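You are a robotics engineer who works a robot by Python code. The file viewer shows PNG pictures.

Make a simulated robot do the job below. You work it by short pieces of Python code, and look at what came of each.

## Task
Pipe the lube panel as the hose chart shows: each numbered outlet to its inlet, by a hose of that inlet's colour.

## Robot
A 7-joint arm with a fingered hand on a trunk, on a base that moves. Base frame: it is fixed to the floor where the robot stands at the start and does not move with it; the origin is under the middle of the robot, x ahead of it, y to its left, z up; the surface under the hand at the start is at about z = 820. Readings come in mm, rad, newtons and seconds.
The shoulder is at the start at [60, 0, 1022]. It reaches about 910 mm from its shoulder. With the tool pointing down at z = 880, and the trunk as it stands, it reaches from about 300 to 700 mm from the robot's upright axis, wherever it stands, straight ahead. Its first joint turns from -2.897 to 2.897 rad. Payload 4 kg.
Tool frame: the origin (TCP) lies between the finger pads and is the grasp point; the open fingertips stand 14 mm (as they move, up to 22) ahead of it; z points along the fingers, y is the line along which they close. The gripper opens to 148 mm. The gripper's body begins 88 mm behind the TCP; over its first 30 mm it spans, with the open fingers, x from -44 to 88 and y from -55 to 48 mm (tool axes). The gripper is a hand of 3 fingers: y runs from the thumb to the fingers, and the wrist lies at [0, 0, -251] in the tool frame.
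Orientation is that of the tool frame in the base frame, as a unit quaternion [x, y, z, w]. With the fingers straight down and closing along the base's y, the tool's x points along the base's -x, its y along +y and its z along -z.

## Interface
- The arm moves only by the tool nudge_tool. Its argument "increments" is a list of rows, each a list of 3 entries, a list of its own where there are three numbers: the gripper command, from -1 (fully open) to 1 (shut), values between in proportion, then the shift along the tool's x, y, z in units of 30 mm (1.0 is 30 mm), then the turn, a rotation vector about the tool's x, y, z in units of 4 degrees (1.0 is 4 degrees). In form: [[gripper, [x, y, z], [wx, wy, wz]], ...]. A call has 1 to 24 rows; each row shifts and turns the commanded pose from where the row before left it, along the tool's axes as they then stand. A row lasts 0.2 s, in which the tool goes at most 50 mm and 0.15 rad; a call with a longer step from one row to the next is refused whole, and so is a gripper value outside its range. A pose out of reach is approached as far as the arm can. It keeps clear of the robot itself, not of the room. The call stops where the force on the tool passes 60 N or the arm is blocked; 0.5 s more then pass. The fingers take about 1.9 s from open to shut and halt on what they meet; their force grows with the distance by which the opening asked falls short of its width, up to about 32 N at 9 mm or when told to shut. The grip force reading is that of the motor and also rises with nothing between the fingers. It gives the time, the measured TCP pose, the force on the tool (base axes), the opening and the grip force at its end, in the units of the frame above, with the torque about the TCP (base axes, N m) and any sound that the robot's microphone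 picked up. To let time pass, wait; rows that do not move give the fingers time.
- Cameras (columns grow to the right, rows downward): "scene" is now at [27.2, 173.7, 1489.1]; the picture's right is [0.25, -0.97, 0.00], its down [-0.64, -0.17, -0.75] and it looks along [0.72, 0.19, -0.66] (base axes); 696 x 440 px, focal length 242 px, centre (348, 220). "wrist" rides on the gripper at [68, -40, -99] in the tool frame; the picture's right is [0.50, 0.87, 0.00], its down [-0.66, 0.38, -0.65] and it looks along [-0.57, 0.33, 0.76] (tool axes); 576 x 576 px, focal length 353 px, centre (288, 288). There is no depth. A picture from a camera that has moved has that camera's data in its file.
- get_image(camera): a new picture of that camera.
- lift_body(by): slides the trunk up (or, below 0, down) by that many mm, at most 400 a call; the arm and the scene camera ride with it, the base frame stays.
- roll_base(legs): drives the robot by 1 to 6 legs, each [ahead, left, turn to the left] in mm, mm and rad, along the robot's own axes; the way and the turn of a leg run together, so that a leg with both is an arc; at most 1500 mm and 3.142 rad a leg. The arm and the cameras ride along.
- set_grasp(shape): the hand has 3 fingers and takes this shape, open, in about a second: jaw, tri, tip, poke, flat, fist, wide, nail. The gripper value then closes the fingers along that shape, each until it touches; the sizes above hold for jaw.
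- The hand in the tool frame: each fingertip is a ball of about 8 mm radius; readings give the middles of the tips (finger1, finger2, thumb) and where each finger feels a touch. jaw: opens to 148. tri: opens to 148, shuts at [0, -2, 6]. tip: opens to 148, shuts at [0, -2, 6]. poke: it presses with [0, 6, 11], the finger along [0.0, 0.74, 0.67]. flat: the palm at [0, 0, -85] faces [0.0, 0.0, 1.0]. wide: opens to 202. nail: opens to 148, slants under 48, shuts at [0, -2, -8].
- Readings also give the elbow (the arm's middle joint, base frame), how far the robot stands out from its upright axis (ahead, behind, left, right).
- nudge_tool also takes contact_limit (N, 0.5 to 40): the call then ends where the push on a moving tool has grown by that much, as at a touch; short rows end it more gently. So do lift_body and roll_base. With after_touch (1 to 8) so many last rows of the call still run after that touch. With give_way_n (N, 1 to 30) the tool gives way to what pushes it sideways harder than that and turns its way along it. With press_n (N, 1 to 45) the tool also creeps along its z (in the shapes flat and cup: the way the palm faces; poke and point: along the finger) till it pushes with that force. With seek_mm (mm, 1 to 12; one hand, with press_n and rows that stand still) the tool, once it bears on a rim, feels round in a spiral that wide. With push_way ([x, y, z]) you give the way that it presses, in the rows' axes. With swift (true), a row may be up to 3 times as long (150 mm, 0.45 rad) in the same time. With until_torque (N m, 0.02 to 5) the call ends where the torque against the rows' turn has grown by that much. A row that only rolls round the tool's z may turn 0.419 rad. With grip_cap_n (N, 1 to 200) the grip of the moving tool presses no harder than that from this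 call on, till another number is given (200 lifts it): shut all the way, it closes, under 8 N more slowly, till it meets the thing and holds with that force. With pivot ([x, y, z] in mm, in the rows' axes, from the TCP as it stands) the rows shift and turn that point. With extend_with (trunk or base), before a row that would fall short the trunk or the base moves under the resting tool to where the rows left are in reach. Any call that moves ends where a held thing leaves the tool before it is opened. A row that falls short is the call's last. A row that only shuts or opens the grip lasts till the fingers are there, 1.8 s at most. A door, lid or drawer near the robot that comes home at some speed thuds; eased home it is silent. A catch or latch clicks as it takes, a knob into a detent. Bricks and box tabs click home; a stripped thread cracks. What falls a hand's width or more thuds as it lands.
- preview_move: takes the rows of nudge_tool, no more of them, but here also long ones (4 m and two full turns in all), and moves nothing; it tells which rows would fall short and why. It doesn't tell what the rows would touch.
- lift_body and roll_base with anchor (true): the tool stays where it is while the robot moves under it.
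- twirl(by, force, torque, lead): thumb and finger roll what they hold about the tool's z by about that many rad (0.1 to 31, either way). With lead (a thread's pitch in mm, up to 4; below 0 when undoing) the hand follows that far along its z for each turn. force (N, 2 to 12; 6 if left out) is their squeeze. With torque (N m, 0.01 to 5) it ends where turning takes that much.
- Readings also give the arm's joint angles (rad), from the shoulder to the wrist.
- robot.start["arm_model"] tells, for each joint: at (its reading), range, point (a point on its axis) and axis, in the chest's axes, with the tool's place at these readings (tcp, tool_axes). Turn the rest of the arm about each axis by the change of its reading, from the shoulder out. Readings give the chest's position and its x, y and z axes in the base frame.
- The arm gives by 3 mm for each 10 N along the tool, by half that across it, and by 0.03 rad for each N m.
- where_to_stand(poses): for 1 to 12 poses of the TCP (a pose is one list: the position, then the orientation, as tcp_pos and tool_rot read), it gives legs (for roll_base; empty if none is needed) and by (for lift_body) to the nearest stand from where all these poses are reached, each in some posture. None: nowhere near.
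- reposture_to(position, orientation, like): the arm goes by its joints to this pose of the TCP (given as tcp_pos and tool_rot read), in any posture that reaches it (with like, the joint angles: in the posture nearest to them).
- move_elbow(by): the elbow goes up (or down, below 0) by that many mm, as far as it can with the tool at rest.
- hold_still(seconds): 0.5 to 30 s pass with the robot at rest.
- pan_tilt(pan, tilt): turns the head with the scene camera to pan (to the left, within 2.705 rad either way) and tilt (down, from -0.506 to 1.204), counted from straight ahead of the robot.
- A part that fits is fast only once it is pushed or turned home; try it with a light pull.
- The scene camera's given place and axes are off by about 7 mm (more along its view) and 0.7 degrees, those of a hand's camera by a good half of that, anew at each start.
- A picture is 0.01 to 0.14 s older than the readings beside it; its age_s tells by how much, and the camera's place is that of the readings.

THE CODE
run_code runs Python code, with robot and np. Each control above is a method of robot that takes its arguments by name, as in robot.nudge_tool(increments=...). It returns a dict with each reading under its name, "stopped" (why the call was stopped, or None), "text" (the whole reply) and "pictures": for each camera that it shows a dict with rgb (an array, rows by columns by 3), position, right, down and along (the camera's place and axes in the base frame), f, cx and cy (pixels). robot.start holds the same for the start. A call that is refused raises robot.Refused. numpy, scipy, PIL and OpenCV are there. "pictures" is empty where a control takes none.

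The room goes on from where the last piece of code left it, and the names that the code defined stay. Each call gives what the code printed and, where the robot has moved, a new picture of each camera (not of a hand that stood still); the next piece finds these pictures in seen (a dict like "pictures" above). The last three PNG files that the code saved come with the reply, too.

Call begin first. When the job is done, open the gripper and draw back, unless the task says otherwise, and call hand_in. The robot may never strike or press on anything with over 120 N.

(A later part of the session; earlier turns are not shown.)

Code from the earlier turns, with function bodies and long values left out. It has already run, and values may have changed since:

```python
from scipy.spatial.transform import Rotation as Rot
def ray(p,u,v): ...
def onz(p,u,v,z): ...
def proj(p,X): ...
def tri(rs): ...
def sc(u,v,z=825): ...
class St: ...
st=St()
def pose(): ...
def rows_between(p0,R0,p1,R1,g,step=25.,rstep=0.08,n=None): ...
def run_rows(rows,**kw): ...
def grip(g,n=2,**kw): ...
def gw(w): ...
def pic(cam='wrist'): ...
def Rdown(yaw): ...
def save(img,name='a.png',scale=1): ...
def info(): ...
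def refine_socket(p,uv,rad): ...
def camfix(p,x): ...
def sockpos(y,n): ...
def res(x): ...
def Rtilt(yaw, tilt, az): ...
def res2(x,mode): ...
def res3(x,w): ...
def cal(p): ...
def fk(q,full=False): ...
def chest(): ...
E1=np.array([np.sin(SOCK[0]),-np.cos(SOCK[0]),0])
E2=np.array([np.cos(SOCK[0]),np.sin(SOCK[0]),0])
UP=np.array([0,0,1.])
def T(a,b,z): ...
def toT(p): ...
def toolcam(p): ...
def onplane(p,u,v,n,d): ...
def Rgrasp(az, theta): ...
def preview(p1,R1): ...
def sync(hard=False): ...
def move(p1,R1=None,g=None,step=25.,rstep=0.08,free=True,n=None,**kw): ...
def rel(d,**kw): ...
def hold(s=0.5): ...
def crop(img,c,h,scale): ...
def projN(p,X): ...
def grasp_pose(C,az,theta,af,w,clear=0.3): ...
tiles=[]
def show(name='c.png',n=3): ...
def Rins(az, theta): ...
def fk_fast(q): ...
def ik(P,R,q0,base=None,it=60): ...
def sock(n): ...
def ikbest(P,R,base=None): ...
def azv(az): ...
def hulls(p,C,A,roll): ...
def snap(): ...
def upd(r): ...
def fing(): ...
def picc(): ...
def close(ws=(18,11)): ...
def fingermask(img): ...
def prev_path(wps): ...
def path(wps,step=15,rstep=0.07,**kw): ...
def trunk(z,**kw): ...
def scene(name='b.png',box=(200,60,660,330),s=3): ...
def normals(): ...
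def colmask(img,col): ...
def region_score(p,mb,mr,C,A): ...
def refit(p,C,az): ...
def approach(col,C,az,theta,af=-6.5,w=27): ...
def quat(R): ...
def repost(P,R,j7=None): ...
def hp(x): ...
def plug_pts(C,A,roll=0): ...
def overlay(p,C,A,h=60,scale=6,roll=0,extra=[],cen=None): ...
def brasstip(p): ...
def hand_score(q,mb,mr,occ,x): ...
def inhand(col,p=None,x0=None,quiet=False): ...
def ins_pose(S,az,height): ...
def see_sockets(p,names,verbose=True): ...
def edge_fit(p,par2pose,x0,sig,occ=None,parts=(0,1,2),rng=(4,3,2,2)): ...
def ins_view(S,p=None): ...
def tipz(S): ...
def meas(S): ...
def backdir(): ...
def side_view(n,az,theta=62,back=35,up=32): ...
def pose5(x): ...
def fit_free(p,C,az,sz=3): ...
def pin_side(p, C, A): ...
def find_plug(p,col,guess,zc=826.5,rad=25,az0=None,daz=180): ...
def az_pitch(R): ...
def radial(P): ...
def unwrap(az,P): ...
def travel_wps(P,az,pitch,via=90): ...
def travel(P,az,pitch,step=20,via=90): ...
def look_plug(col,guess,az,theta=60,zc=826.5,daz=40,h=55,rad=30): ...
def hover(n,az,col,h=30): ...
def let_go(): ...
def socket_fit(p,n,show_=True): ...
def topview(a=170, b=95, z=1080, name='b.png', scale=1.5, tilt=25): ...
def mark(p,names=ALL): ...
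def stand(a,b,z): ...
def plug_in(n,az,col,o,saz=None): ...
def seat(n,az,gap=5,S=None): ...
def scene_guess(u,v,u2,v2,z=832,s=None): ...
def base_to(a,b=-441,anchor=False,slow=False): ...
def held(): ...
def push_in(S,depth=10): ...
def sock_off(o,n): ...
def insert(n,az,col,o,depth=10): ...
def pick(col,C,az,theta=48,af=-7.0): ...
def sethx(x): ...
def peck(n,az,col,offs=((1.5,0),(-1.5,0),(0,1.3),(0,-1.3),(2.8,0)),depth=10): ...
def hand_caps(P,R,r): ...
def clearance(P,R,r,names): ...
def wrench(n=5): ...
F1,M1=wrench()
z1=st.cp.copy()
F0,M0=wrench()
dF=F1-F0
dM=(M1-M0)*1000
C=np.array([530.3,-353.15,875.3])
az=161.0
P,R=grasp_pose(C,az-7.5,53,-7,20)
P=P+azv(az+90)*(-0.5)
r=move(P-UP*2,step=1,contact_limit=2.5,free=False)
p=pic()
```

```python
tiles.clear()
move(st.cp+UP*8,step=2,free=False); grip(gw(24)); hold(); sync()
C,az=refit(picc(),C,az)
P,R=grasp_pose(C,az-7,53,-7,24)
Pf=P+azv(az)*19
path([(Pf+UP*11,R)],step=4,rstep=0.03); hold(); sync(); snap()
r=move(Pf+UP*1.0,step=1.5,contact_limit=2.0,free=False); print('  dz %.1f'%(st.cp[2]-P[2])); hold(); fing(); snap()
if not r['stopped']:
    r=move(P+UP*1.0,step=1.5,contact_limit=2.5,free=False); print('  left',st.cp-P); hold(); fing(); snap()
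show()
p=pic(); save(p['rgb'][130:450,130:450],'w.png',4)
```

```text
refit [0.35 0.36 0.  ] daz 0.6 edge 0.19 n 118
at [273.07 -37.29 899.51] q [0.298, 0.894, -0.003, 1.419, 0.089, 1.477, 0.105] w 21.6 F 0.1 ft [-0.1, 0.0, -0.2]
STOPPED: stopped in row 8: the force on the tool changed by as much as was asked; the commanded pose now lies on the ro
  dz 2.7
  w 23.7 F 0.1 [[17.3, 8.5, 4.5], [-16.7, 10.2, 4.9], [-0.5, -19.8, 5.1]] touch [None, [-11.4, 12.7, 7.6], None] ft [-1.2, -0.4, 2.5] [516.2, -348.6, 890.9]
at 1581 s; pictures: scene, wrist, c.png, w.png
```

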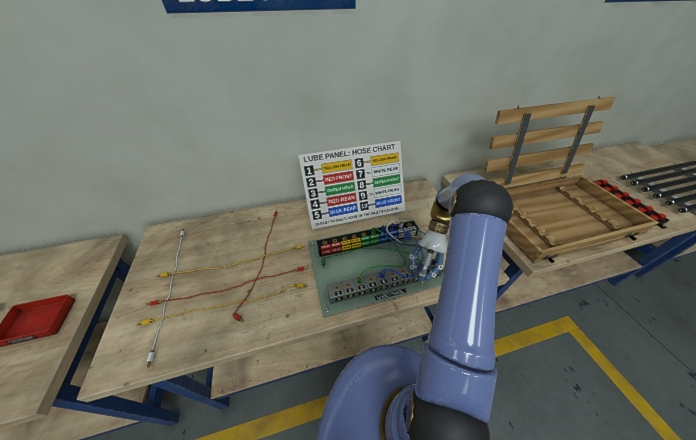

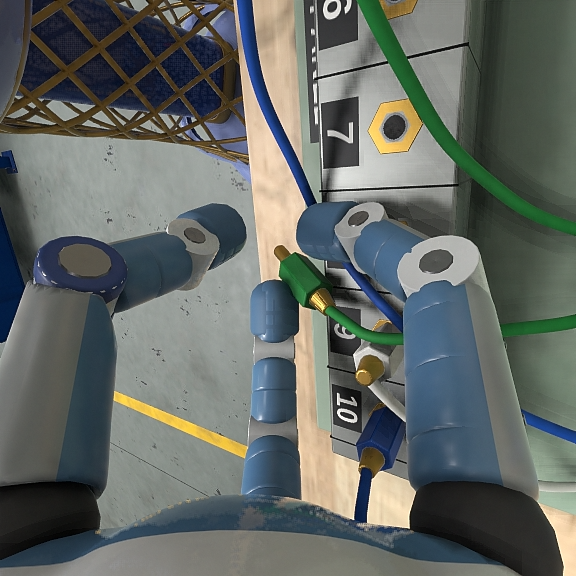

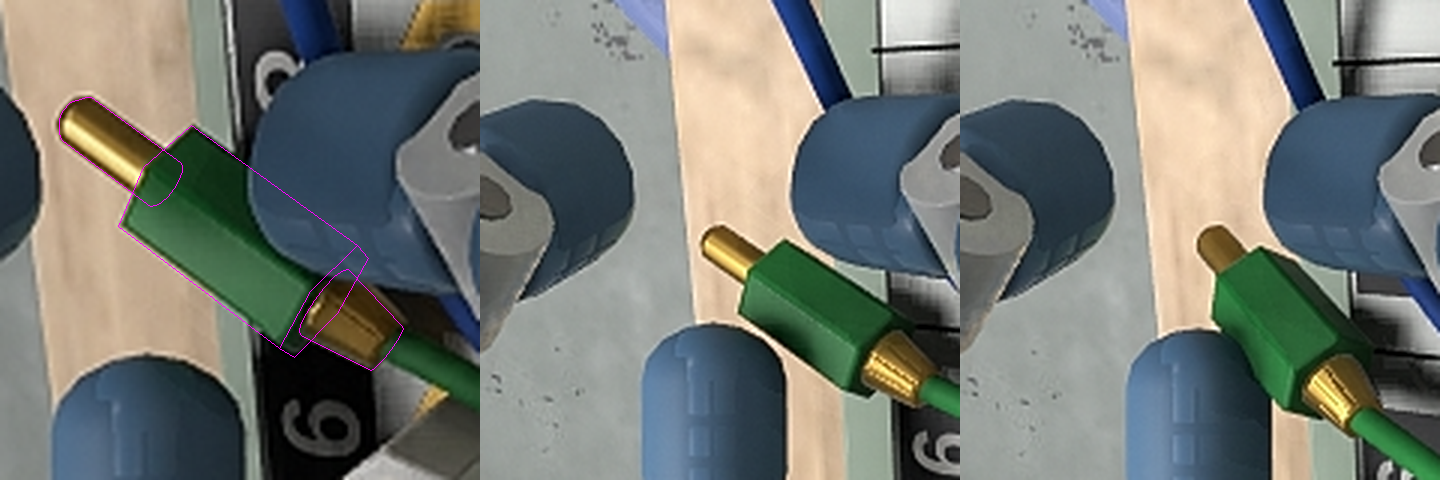

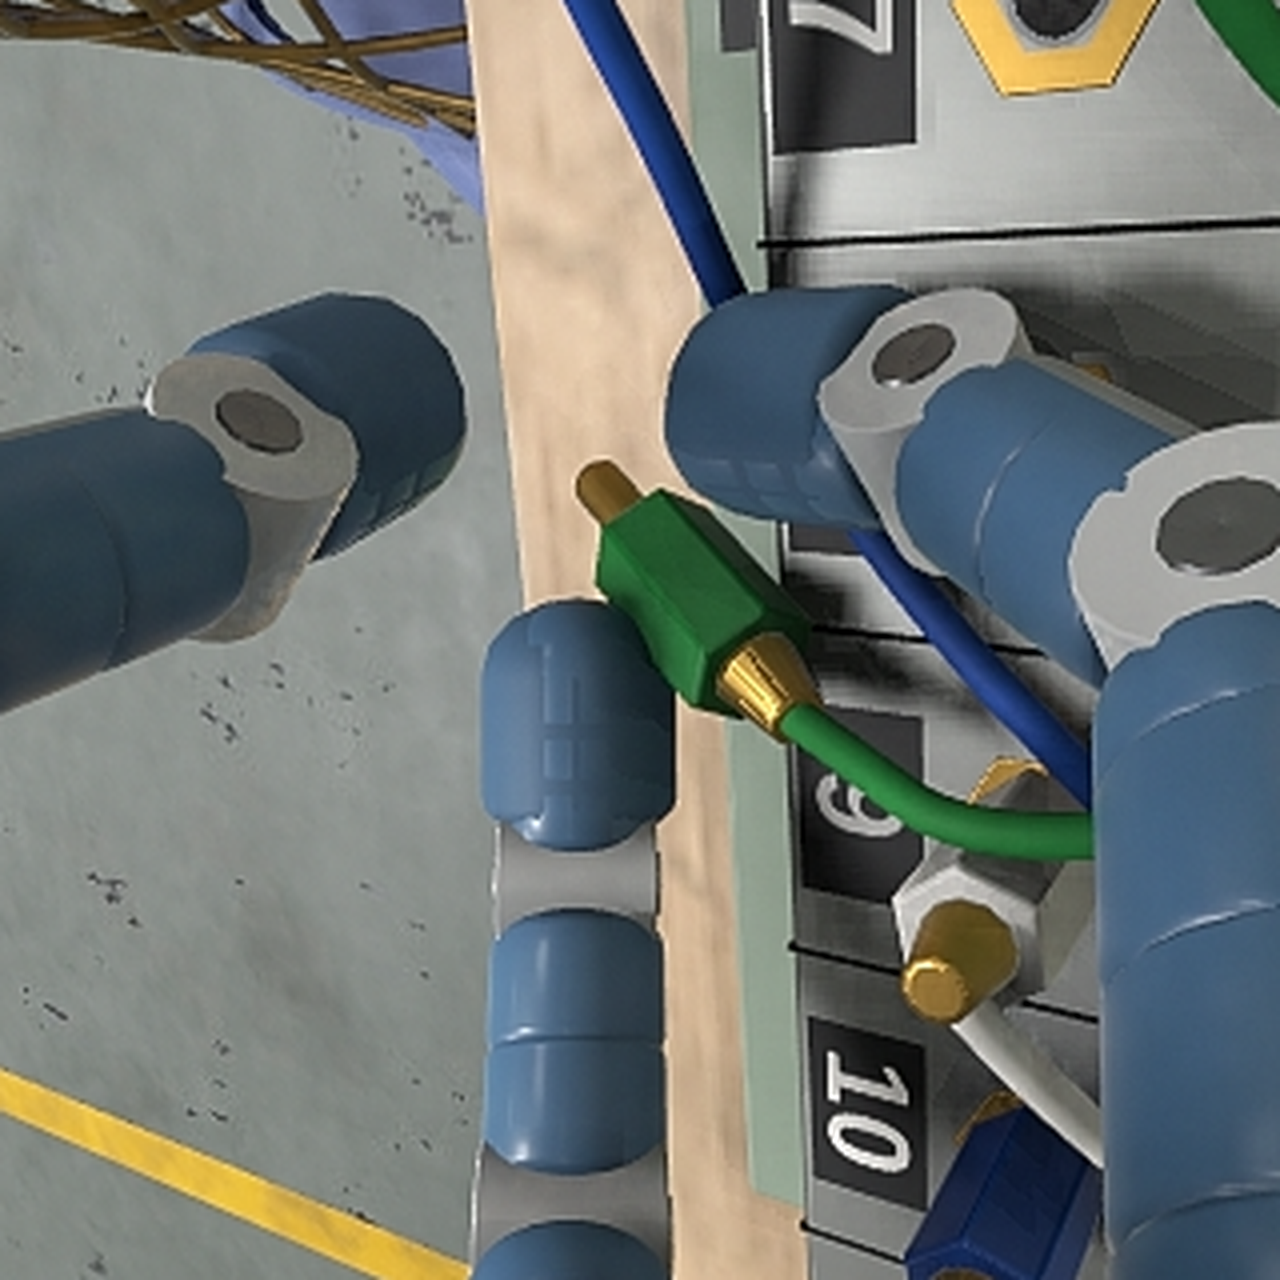

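```python
tiles.clear()
p=picc()
best=None
for pt in (0.3,0.5,0.7):
  for ro in (0.1,0.6):
    g=onz(p,130+700/4,130+600/4,874)
    x,e,n=edge_fit(p,pose5,np.r_[g,158,pt,ro],np.array([5,5,5,15,0.4,0.6]),occ=fingermask(p['rgb']),rng=(8,5,3,2,2))
    print(x,round(e,2),n)
    if best is None or e/n<best[1]/best[2]: best=(x,e,n)
x=best[0]; c,A,ro=pose5(x); tiles.append(overlay(p,c,A,h=60,scale=4,roll=ro)[0]); print(toT(c),np.degrees(x[4]),st.cR.T@(c-st.cp),st.cR.T@A); show()
```

```text
[ 522.59 -355.54  875.29  170.42    0.51    0.18] 0.29 104
[ 518.88 -359.67  867.04  166.54    0.44    0.78] 0.23 101
[ 520.04 -357.15  872.    175.58    0.64    0.64] 0.46 66
[ 518.88 -359.66  867.05  166.54    0.44    0.78] 0.25 101
[ 520.36 -357.02  872.23  175.3     0.63    0.82] 0.3 70
[ 524.45 -355.54  877.49  145.93    0.47    0.17] 0.64 84
[284.33 -37.55 867.04] 25.20569317383856 [-8.75 20.02 14.64] [-0.19 -0.45  0.88]
at 1581 s; pictures: c.png
```

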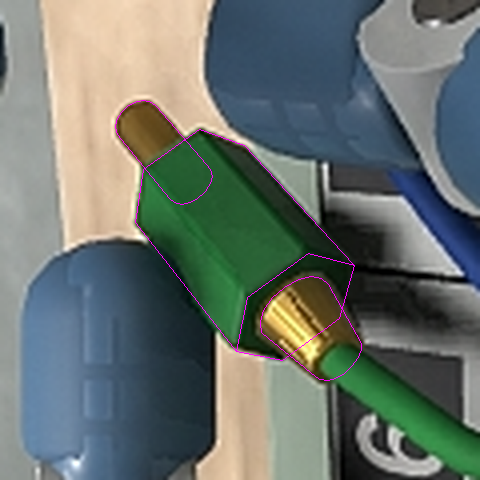

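```python
tiles.clear()
res=[]
for z in (871,875,879):
 for pt in (0.4,0.55,0.7):
  for ro in (0.0,0.35,0.7):
    g=onz(p,130+702/4,130+603/4,z)
    for a0 in (170,180):
        x,e,n=edge_fit(p,pose5,np.r_[g,a0,pt,ro],np.array([3,3,2,15,0.4,0.6]),occ=fingermask(p['rgb']),rng=(4,3,2,2))
        res.append((e/n,e,n,x))
res.sort(key=lambda t:t[0])
tp=st.cp+st.cR@np.array([-11.4,12.7,7.6])
for _,e,n,x in res[:6]:
    c,A,ro=pose5(x); d=tp-c
    print(x,round(e,2),n,'touch s %.1f r %.1f'%(d@A,np.linalg.norm(d-A*(d@A))),st.cR.T@(c-st.cp),st.cR.T@A); tiles.append(overlay(p,c,A,h=45,scale=5,roll=ro)[0])
show()
```

```text
[ 519.47 -359.04  868.11  167.68    0.45   -0.25] 0.2 104 touch s -1.6 r 9.7 [-7.93 19.58 13.63] [-0.2  -0.43  0.88]
[ 519.26 -359.22  867.91  167.16    0.45   -0.24] 0.24 102 touch s -1.9 r 9.7 [-8.18 19.61 13.86] [-0.19 -0.43  0.88]
[ 519.21 -359.28  867.79  167.1     0.45    0.79] 0.24 99 touch s -2.0 r 9.7 [-8.26 19.66 13.96] [-0.19 -0.43  0.88]
[ 519.18 -359.29  867.74  167.02    0.45    0.8 ] 0.24 101 touch s -2.0 r 9.8 [-8.28 19.68 14.01] [-0.19 -0.44  0.88]
[ 519.93 -358.58  869.31  167.47    0.46    0.82] 0.24 99 touch s -0.8 r 9.0 [-7.32 19.02 12.54] [-0.2  -0.43  0.88]
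[ 519.18 -359.29  867.77  167.07    0.45    0.8 ] 0.25 102 touch s -2.0 r 9.8 [-8.28 19.66 13.99] [-0.19 -0.44  0.88]
at 1581 s; pictures: c.png
```

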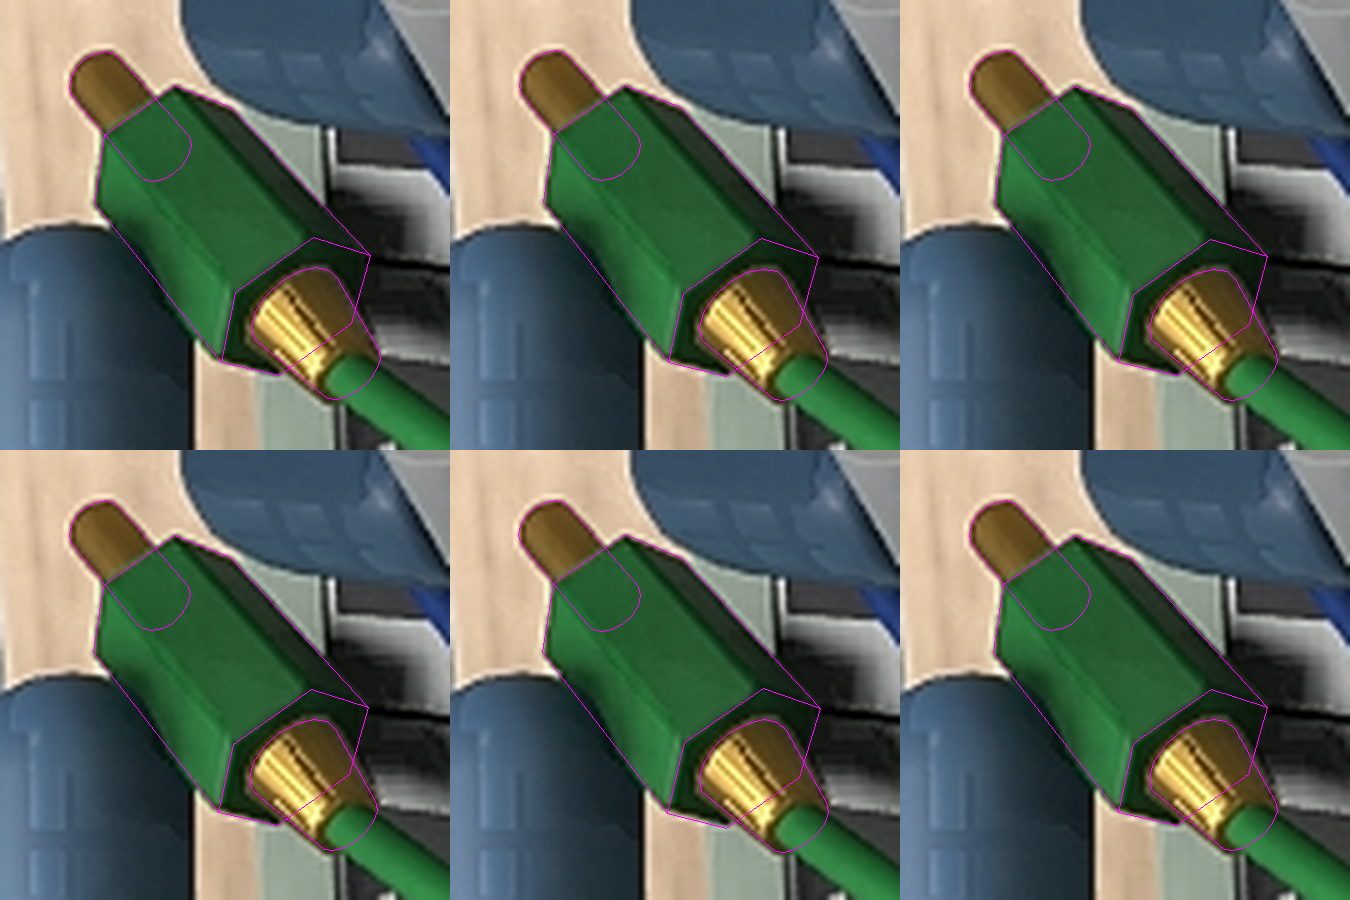

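```python
tiles.clear()
x=res[4][3].copy()
move(st.cp+UP*5,step=1,free=False); hold(); sync(); snap()
move(st.cp+UP*8,step=2); hold(1); sync(); p1=picc(); snap()
show()
save(p1['rgb'][130:450,130:450],'w.png',4)
```

```text
at 1585 s; pictures: scene, wrist, c.png, w.png
```

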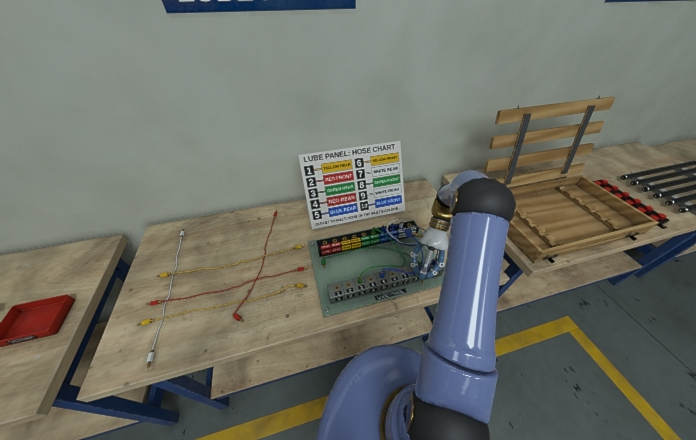

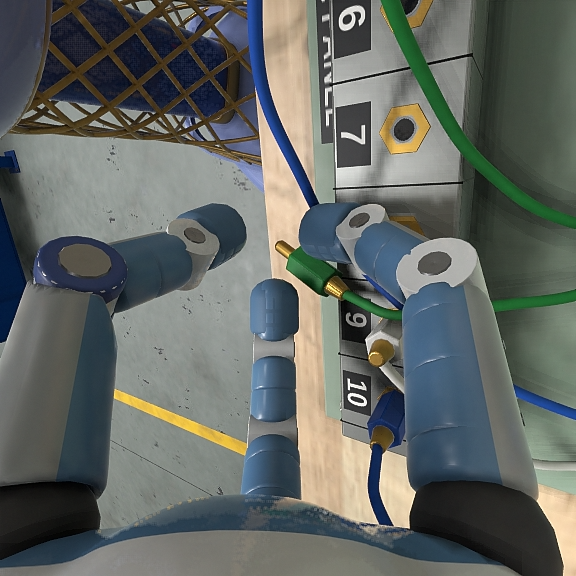

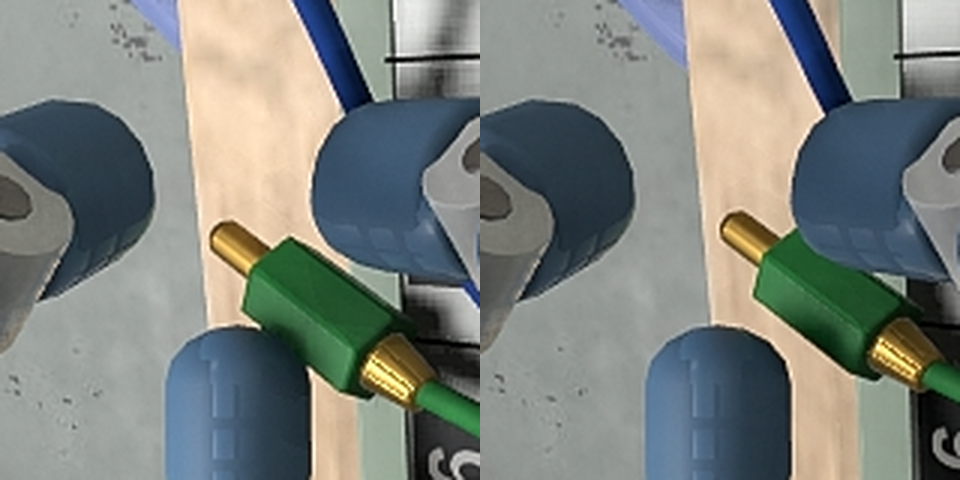

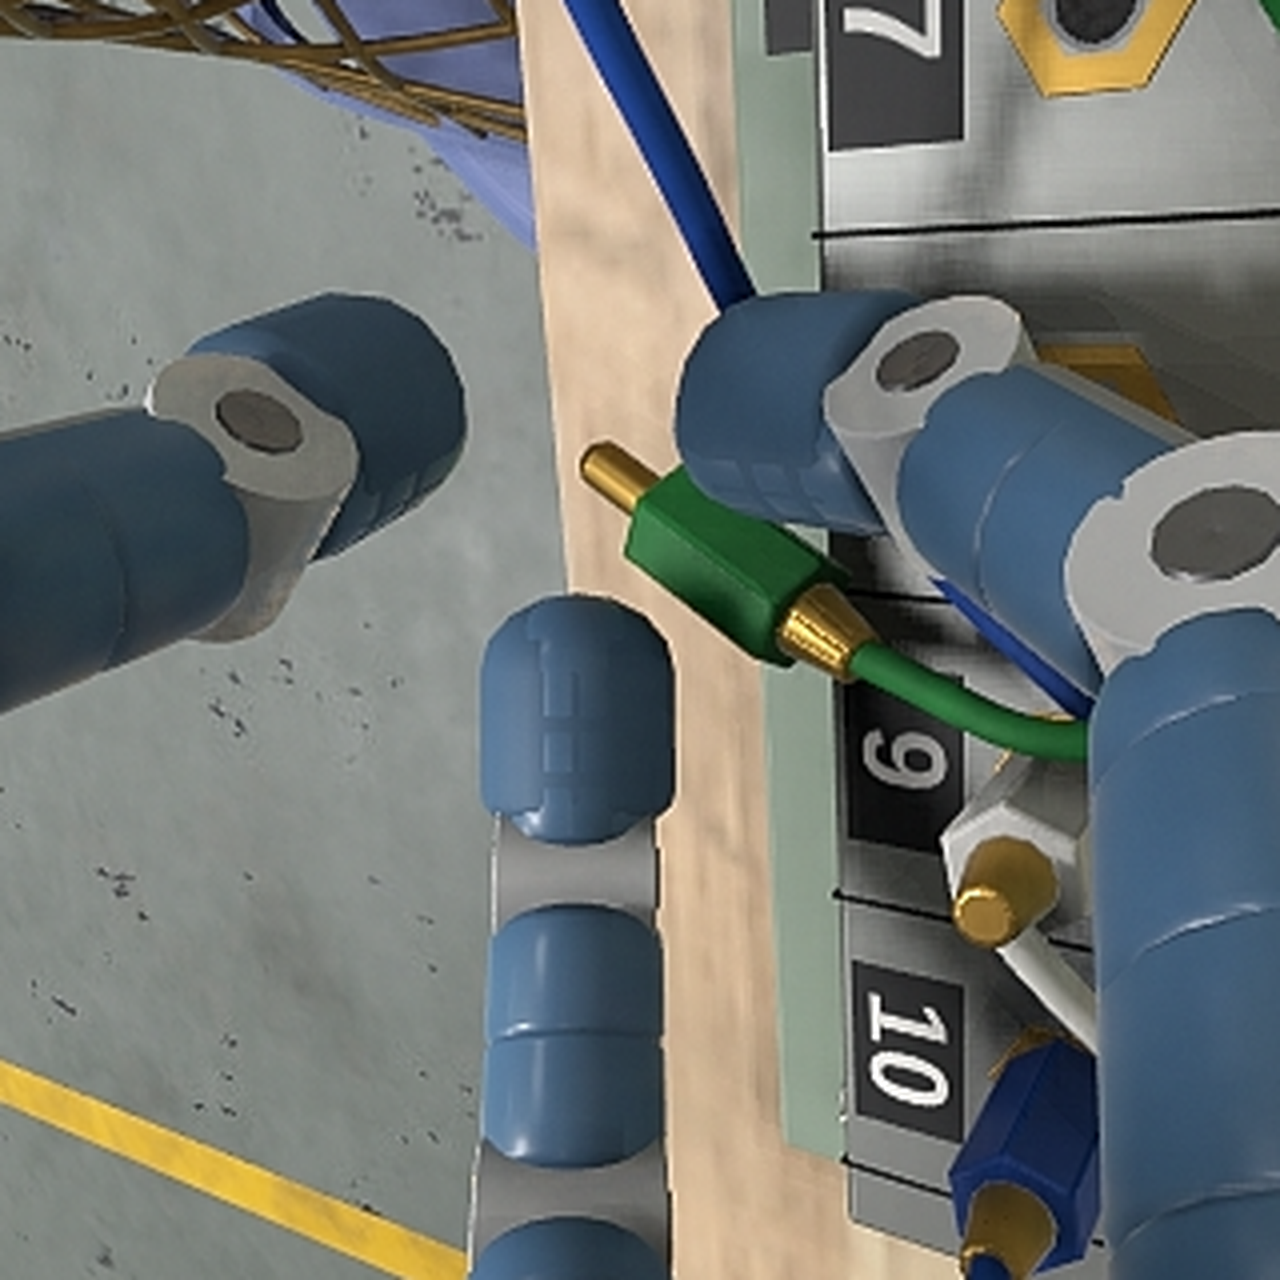

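```python
tiles.clear()
def multi_fit(p,g,az,pts=(0,0.2,0.4),sz=4):
    res=[]
    for pt in pts:
        for ro in (0.0,0.35,0.7):
            x,e,n=edge_fit(p,pose5,np.r_[g,az,pt,ro],np.array([4,4,sz,12,0.4,0.6]),occ=fingermask(p['rgb']),rng=(6,4,3,2,2)); res.append((e/max(n,1),e,n,x))
    res.sort(key=lambda t:t[0]); _,e,n,x=res[0]; c,A,ro=pose5(x)
    print('fit',x,'T',toT(c),'pitch %.1f edge %.2f n %d'%(np.degrees(x[4]),e,n)); tiles.append(overlay(p,c,A,h=60,scale=4,roll=ro)[0]); return x
x1=multi_fit(p1,onz(p1,130+735/4,130+565/4,874),160)
R=Rgrasp(155,62); path([(st.cp+UP*8+azv(70)*12-azv(160)*10,R)],step=6); grip(gw(45),n=1); hold(); sync(); p2=picc()
x2=multi_fit(p2,x1[:3],x1[3],pts=(x1[4],))
show()
```

```text
fit [ 517.61 -357.4   871.84  160.22   -0.1    -0.06] T [281.8  -38.15 871.84] pitch -5.8 edge 0.23 n 114
at [268.68 -22.72 911.98] q [0.265, 0.77, -0.005, 1.541, 0.089, 1.316, 0.129] w 22.3 F 0.0 ft [-0.4, -0.5, 0.4]
fit [ 516.7  -354.01  876.13  168.27    0.07    0.49] T [278.3  -38.12 876.13] pitch 4.2 edge 0.45 n 50
at 1588 s; pictures: scene, wrist, c.png
```

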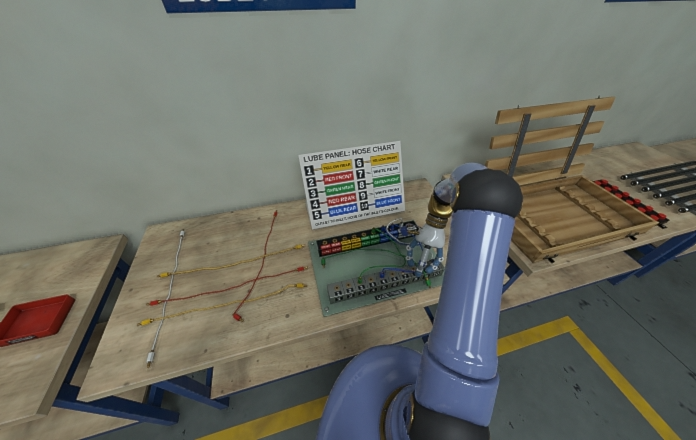

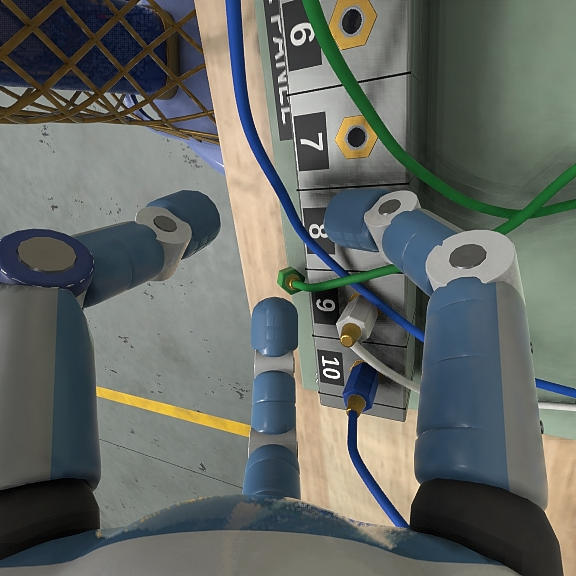

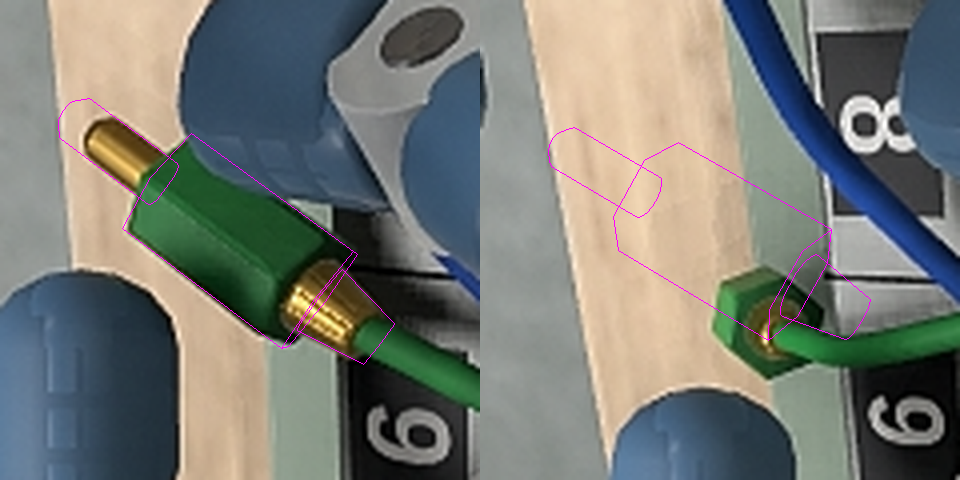

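```python
tiles.clear(); hold(1); p2=picc()
save(p2['rgb'][200:380,220:400],'w2.png',5)
R=Rgrasp(165,88); P=T(285,-62,925)
path([(st.cp+UP*20,st.cR),(P,R)],step=10); grip(gw(70),n=1); hold(); sync(); p3=picc()
save(p3['rgb'],'w.png',2); print(toT(p2['position']),toT(p3['position']))
```

```text
at [284.75 -62.18 925.28] q [0.304, 0.386, -0.005, 2.084, 0.009, 0.702, -0.058] w 42.7 F 0.1 ft [0.4, -0.5, -0.1]
[ 225.59   36.35 1018.79] [ 206.97  -53.99 1028.75]
at 1593 s; pictures: scene, wrist, w2.png, w.png
```

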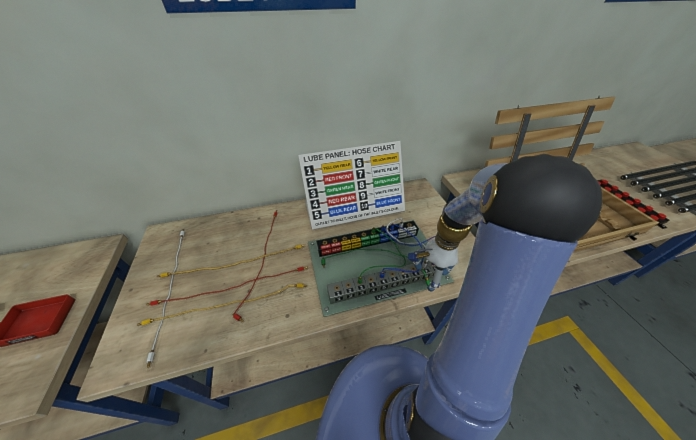

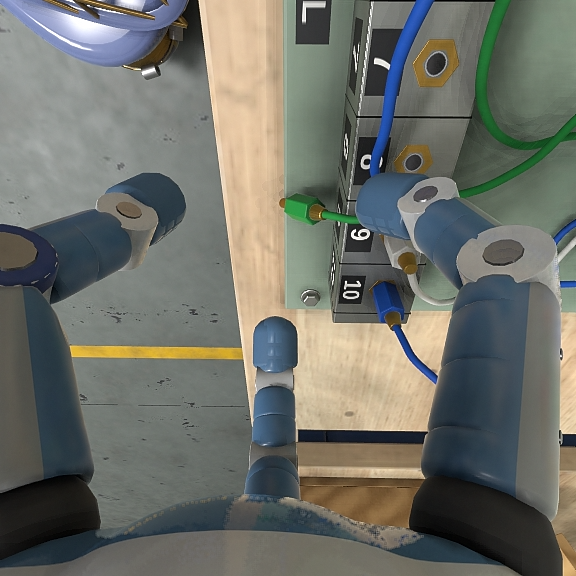

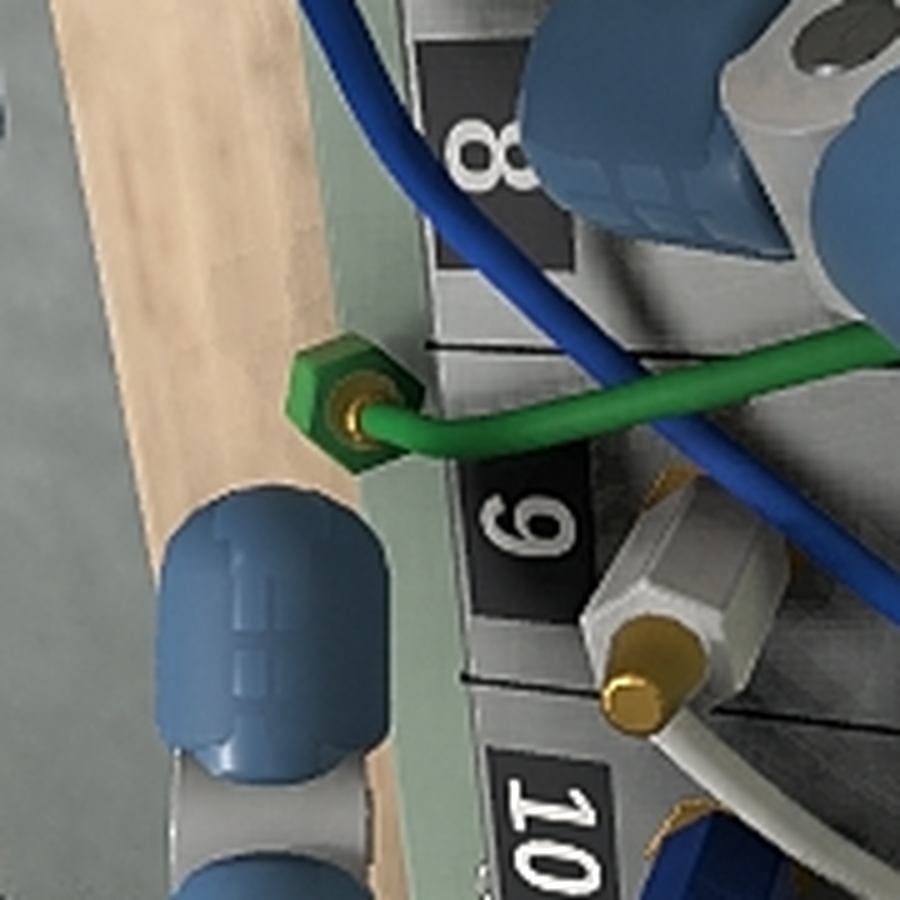

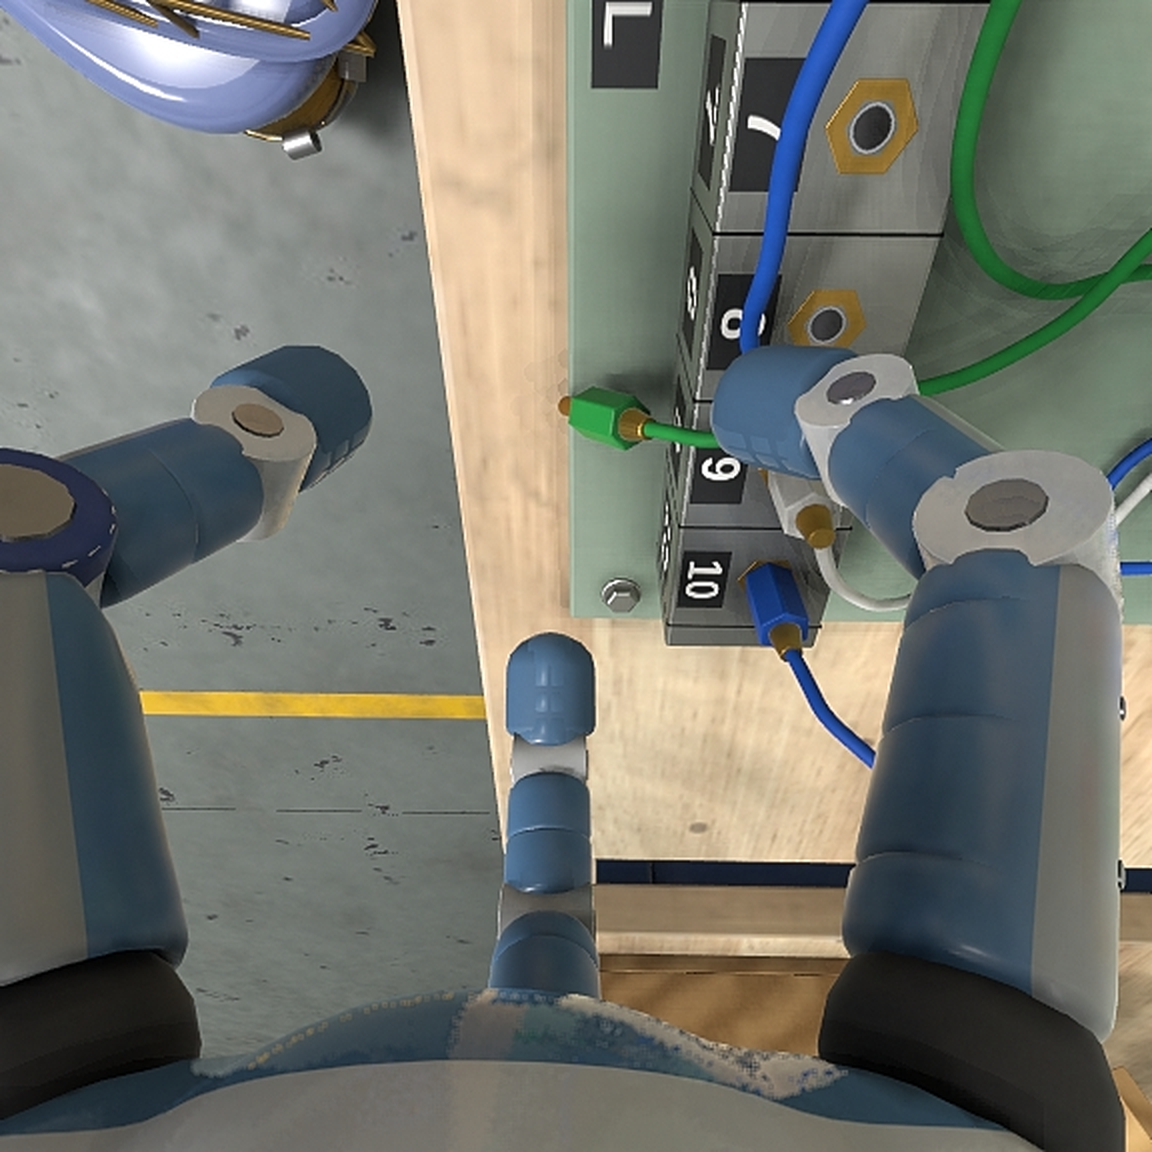

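```python
tiles.clear()
c0,e=tri([ray(p2,291,280),ray(p3,303.5,209)]); f0,e2=tri([ray(p2,293.8,284),ray(p3,321.5,215)]); print(toT(c0),e,toT(f0),e2)
A0=(c0-f0)/np.linalg.norm(c0-f0); az0=np.degrees(np.arctan2(A0[1],A0[0])); pt0=np.arcsin(-A0[2]); print(az0,np.degrees(pt0))
def joint_fit(ps,x0,sig=(2,2,2,10,0.2,0.5),it=4):
    x=np.array(x0,float)
    for k in range(it):
        for p in ps:
            x,e,n=edge_fit(p,pose5,x,np.array(sig)/(1+k),occ=fingermask(p['rgb']),rng=(3,2))
            if k==it-1: print('  edge %.2f n %d'%(e,n))
    c,A,ro=pose5(x); print('fit',x,'T',toT(c),'tip',toT(c+25*A),'pitch %.1f'%np.degrees(x[4]))
    for p in ps: tiles.append(overlay(p,c,A,h=40,scale=6,roll=ro)[0])
    return x
xa=joint_fit([p2,p3],np.r_[c0,az0,pt0,0.1]); xb=joint_fit([p2,p3],np.r_[c0,az0,pt0,0.6]); show(n=2)
```

```text
[302.97 -49.8  842.61] [0.10416774437405903, 0.10416774437421178] [298.1  -40.49 858.81] [0.1268055367035092, 0.12680553670332334]
-136.82841789363835 57.01713590146489
  edge 0.14 n 49
  edge 0.17 n 66
fit [ 512.66 -381.41  841.   -140.25    0.94   -0.4 ] T [303.61 -49.37 841.  ] tip [309.68 -62.9  820.88] pitch 53.6
  edge 0.15 n 49
  edge 0.19 n 66
fit [ 512.61 -381.69  840.46 -139.79    0.94    0.69] T [303.86 -49.49 840.46] tip [309.97 -62.82 820.21] pitch 54.1
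at 1593 s; pictures: c.png
```

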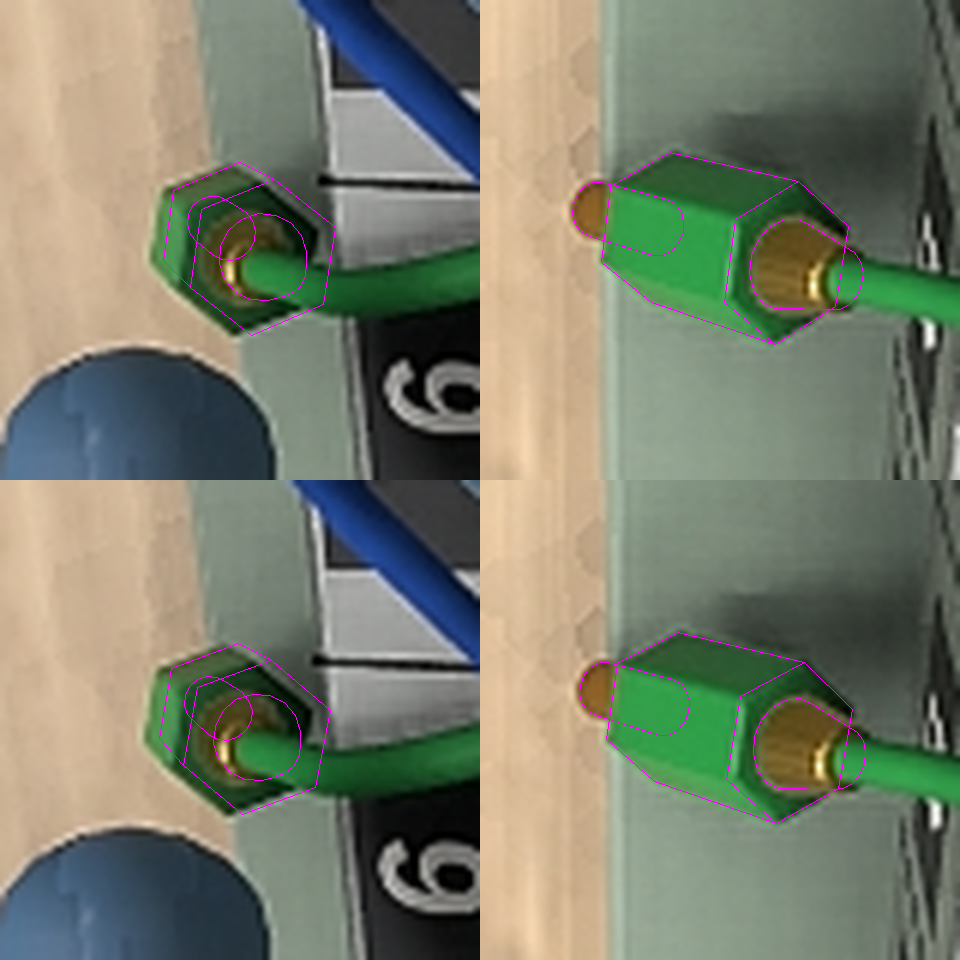

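```python
tiles.clear()
def grasp3d(C,A,theta,phi,s0=-4,y0=None):
    th=np.radians(theta); N=UP-A*(UP@A); N/=np.linalg.norm(N); N=Rot.from_rotvec(A*np.radians(phi)).apply(N)   # thumb side
    z=A*np.cos(th)-N*np.sin(th); y=-(A*np.sin(th)+N*np.cos(th)); R=np.array([np.cross(y,z),y,z]).T
    if y0 is None: y0=15/np.cos(th)-16
    return C+A*s0-R@np.array([0,y0,6.]),R
def box_clear(P,R,r):
    m=99
    for a,b,rr in hand_caps(P,R,r):
        for t in np.linspace(0,1,12):
            q=toT(a+(b-a)*t)
            for b0 in (0,190):
                d=np.maximum(0,[max(-28-q[0],q[0]-370),abs(q[1]-b0)-26,q[2]-869]); m=min(m,np.linalg.norm(d)-rr)
            m=min(m,q[2]-826-rr)
    return round(float(m),1)
Cg=T(303.2,-49.7,842); Ag=azv(-139)*np.cos(np.radians(55))-UP*np.sin(np.radians(55))
for th in (25,32,40):
    for phi in (-10,0,10,20,30):
        P,R=grasp3d(Cg,Ag,th,phi); print(th,phi,box_clear(P,R,21),clearance(P,R,21,['o9','o10']),np.round(az_pitch(R)),np.round([R[:,2]@E1,R[:,2]@E2],2))
```

```text
25 -10 -9.0 {'o9': 0.8, 'o10': 0.2} [229.  80.] [ 0.01 -0.19]
25 0 -9.0 {'o9': 4.1, 'o10': -4.3} [221.  80.] [ 0.07 -0.16]
25 10 -9.0 {'o9': 7.5, 'o10': -5.6} [213.  80.] [ 0.14 -0.13]
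25 20 -9.0 {'o9': 11.4, 'o10': -2.1} [204.  81.] [ 0.21 -0.11]
25 30 -9.0 {'o9': 15.4, 'o10': 4.3} [196.  83.] [ 0.29 -0.11]
32 -10 -9.0 {'o9': 4.7, 'o10': -4.4} [229.  87.] [-0.06 -0.09]
32 0 -9.0 {'o9': 8.4, 'o10': -5.8} [221.  87.] [ 0.02 -0.05]
32 10 -9.0 {'o9': 12.0, 'o10': -2.4} [213.  87.] [ 0.11 -0.01]
32 20 -6.9 {'o9': 15.9, 'o10': 3.9} [204.  89.] [0.2  0.01]
32 30 -7.3 {'o9': 19.9, 'o10': 11.3} [196.  91.] [0.29 0.01]
40 -10 -9.0 {'o9': 10.2, 'o10': -7.1} [229.  95.] [-0.13  0.02]
40 0 -9.0 {'o9': 14.5, 'o10': -2.9} [221.  95.] [-0.04  0.08]
40 10 -7.4 {'o9': 18.2, 'o10': 4.0} [213.  95.] [0.07 0.12]
40 20 -2.4 {'o9': 22.2, 'o10': 11.8} [204.  97.] [0.17 0.14]
40 30 -0.1 {'o9': 25.7, 'o10': 19.7} [196.  99.] [0.28 0.15]
at 1593 s; pictures: none, as the robot has not moved
```

```python
for u,v in ((736,120),(712,260),(684,480),(668,620),(940,240),(975,60)): print(toT(onz(p3,u/2,v/2,868.8)))
for u,v in ((403,20),(432,345),(475,700)): print(toT(onz(p2,220+u/5,200+v/5,868.8)))
for th in (40,44,48):
    for phi in (15,22,29,36):
        P,R=grasp3d(Cg,Ag,th,phi,s0=-2.5); print(th,phi,box_clear(P,R,21),box_clear(P,R,17),clearance(P,R,21,['o9','o10']),np.round(az_pitch(R)),np.round([R[:,2]@E1,R[:,2]@E2],2),ikbest(P,R)[1:],toT(P))
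```

```text
[226.74 -27.23 868.8 ]
[252.09 -28.8  868.8 ]
[307.19 -29.65 868.8 ]
[358.   -29.87 868.8 ]
[248.05  18.18 868.8 ]
[217.6   14.65 868.8 ]
[253.56 -27.47 868.8 ]
[285.23 -27.94 868.8 ]
[325.76 -27.24 868.8 ]
40 15 -4.4 -2.0 {'o9': 20.7, 'o10': 8.1} [209.  96.] [0.12 0.13] (0, 0.34) [302.72 -52.67 849.58]
40 22 -0.8 1.2 {'o9': 23.4, 'o10': 13.5} [203.  97.] [0.2  0.15] (0, 0.29) [301.94 -52.81 849.44]
40 29 1.1 2.4 {'o9': 26.2, 'o10': 19.1} [197.  99.] [0.27 0.15] (0, 0.25) [301.16 -52.86 849.24]
40 36 -3.4 -2.4 {'o9': 28.5, 'o10': 24.5} [190. 101.] [0.35 0.15] (0, 0.22) [300.39 -52.83 848.99]
44 15 -1.6 0.8 {'o9': 23.9, 'o10': 12.2} [209. 100.] [0.1 0.2] (0, 0.29) [303.16 -54.24 849.07]
44 22 1.8 3.9 {'o9': 26.4, 'o10': 17.9} [203. 101.] [0.19 0.22] (0, 0.24) [302.26 -54.4  848.9 ]
44 29 3.7 4.5 {'o9': 28.7, 'o10': 23.5} [197. 103.] [0.27 0.22] (0, 0.2) [301.36 -54.47 848.66]
44 36 0.3 1.2 {'o9': 30.9, 'o10': 29.0} [190. 105.] [0.35 0.22] (0, 0.17) [300.47 -54.43 848.38]
48 15 1.4 3.5 {'o9': 26.6, 'o10': 16.6} [209. 104.] [0.09 0.27] (0, 0.25) [303.7  -56.02 848.28]
48 22 2.1 3.1 {'o9': 28.9, 'o10': 22.4} [203. 105.] [0.17 0.28] (0, 0.19) [302.66 -56.21 848.08]
48 29 1.6 2.7 {'o9': 31.1, 'o10': 28.0} [197. 107.] [0.26 0.29] (0, 0.15) [301.63 -56.28 847.82]
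48 36 0.9 2.1 {'o9': 33.1, 'o10': 32.8} [190. 110.] [0.35 0.29] (0, 0.11) [300.62 -56.24 847.49]
at 1593 s; pictures: none, as the robot has not moved
```

```python
tiles.clear()
P,R=grasp3d(Cg,Ag,44,27,s0=-2.5,y0=4)
grip(gw(27),n=2)
path([(P-R[:,2]*60,R),(P-R[:,2]*30,R)],step=8); hold(); sync()
r=move(P-R[:,2]*14,step=2,contact_limit=2); hold(); sync(); p4=picc()
xg=joint_fit([p4],np.r_[Cg,-139,np.radians(55),-0.4],sig=(2,2,1,6,0.1,0.5),it=2); show()
save(p4['rgb'][130:450,130:450],'w.png',4)
```

```text
at [294.13 -60.3  877.17] q [0.049, 0.407, -0.227, 2.391, -0.463, 0.038, -0.129] w 25.2 F 0.2 ft [0.3, -0.1, -0.2]
  edge 0.28 n 109
fit [ 514.86 -381.61  842.33 -128.92    0.98   -0.3 ] T [304.38 -47.3  842.33] tip [312.46 -58.61 821.54] pitch 56.2
at 1601 s; pictures: scene, wrist, c.png, w.png
```

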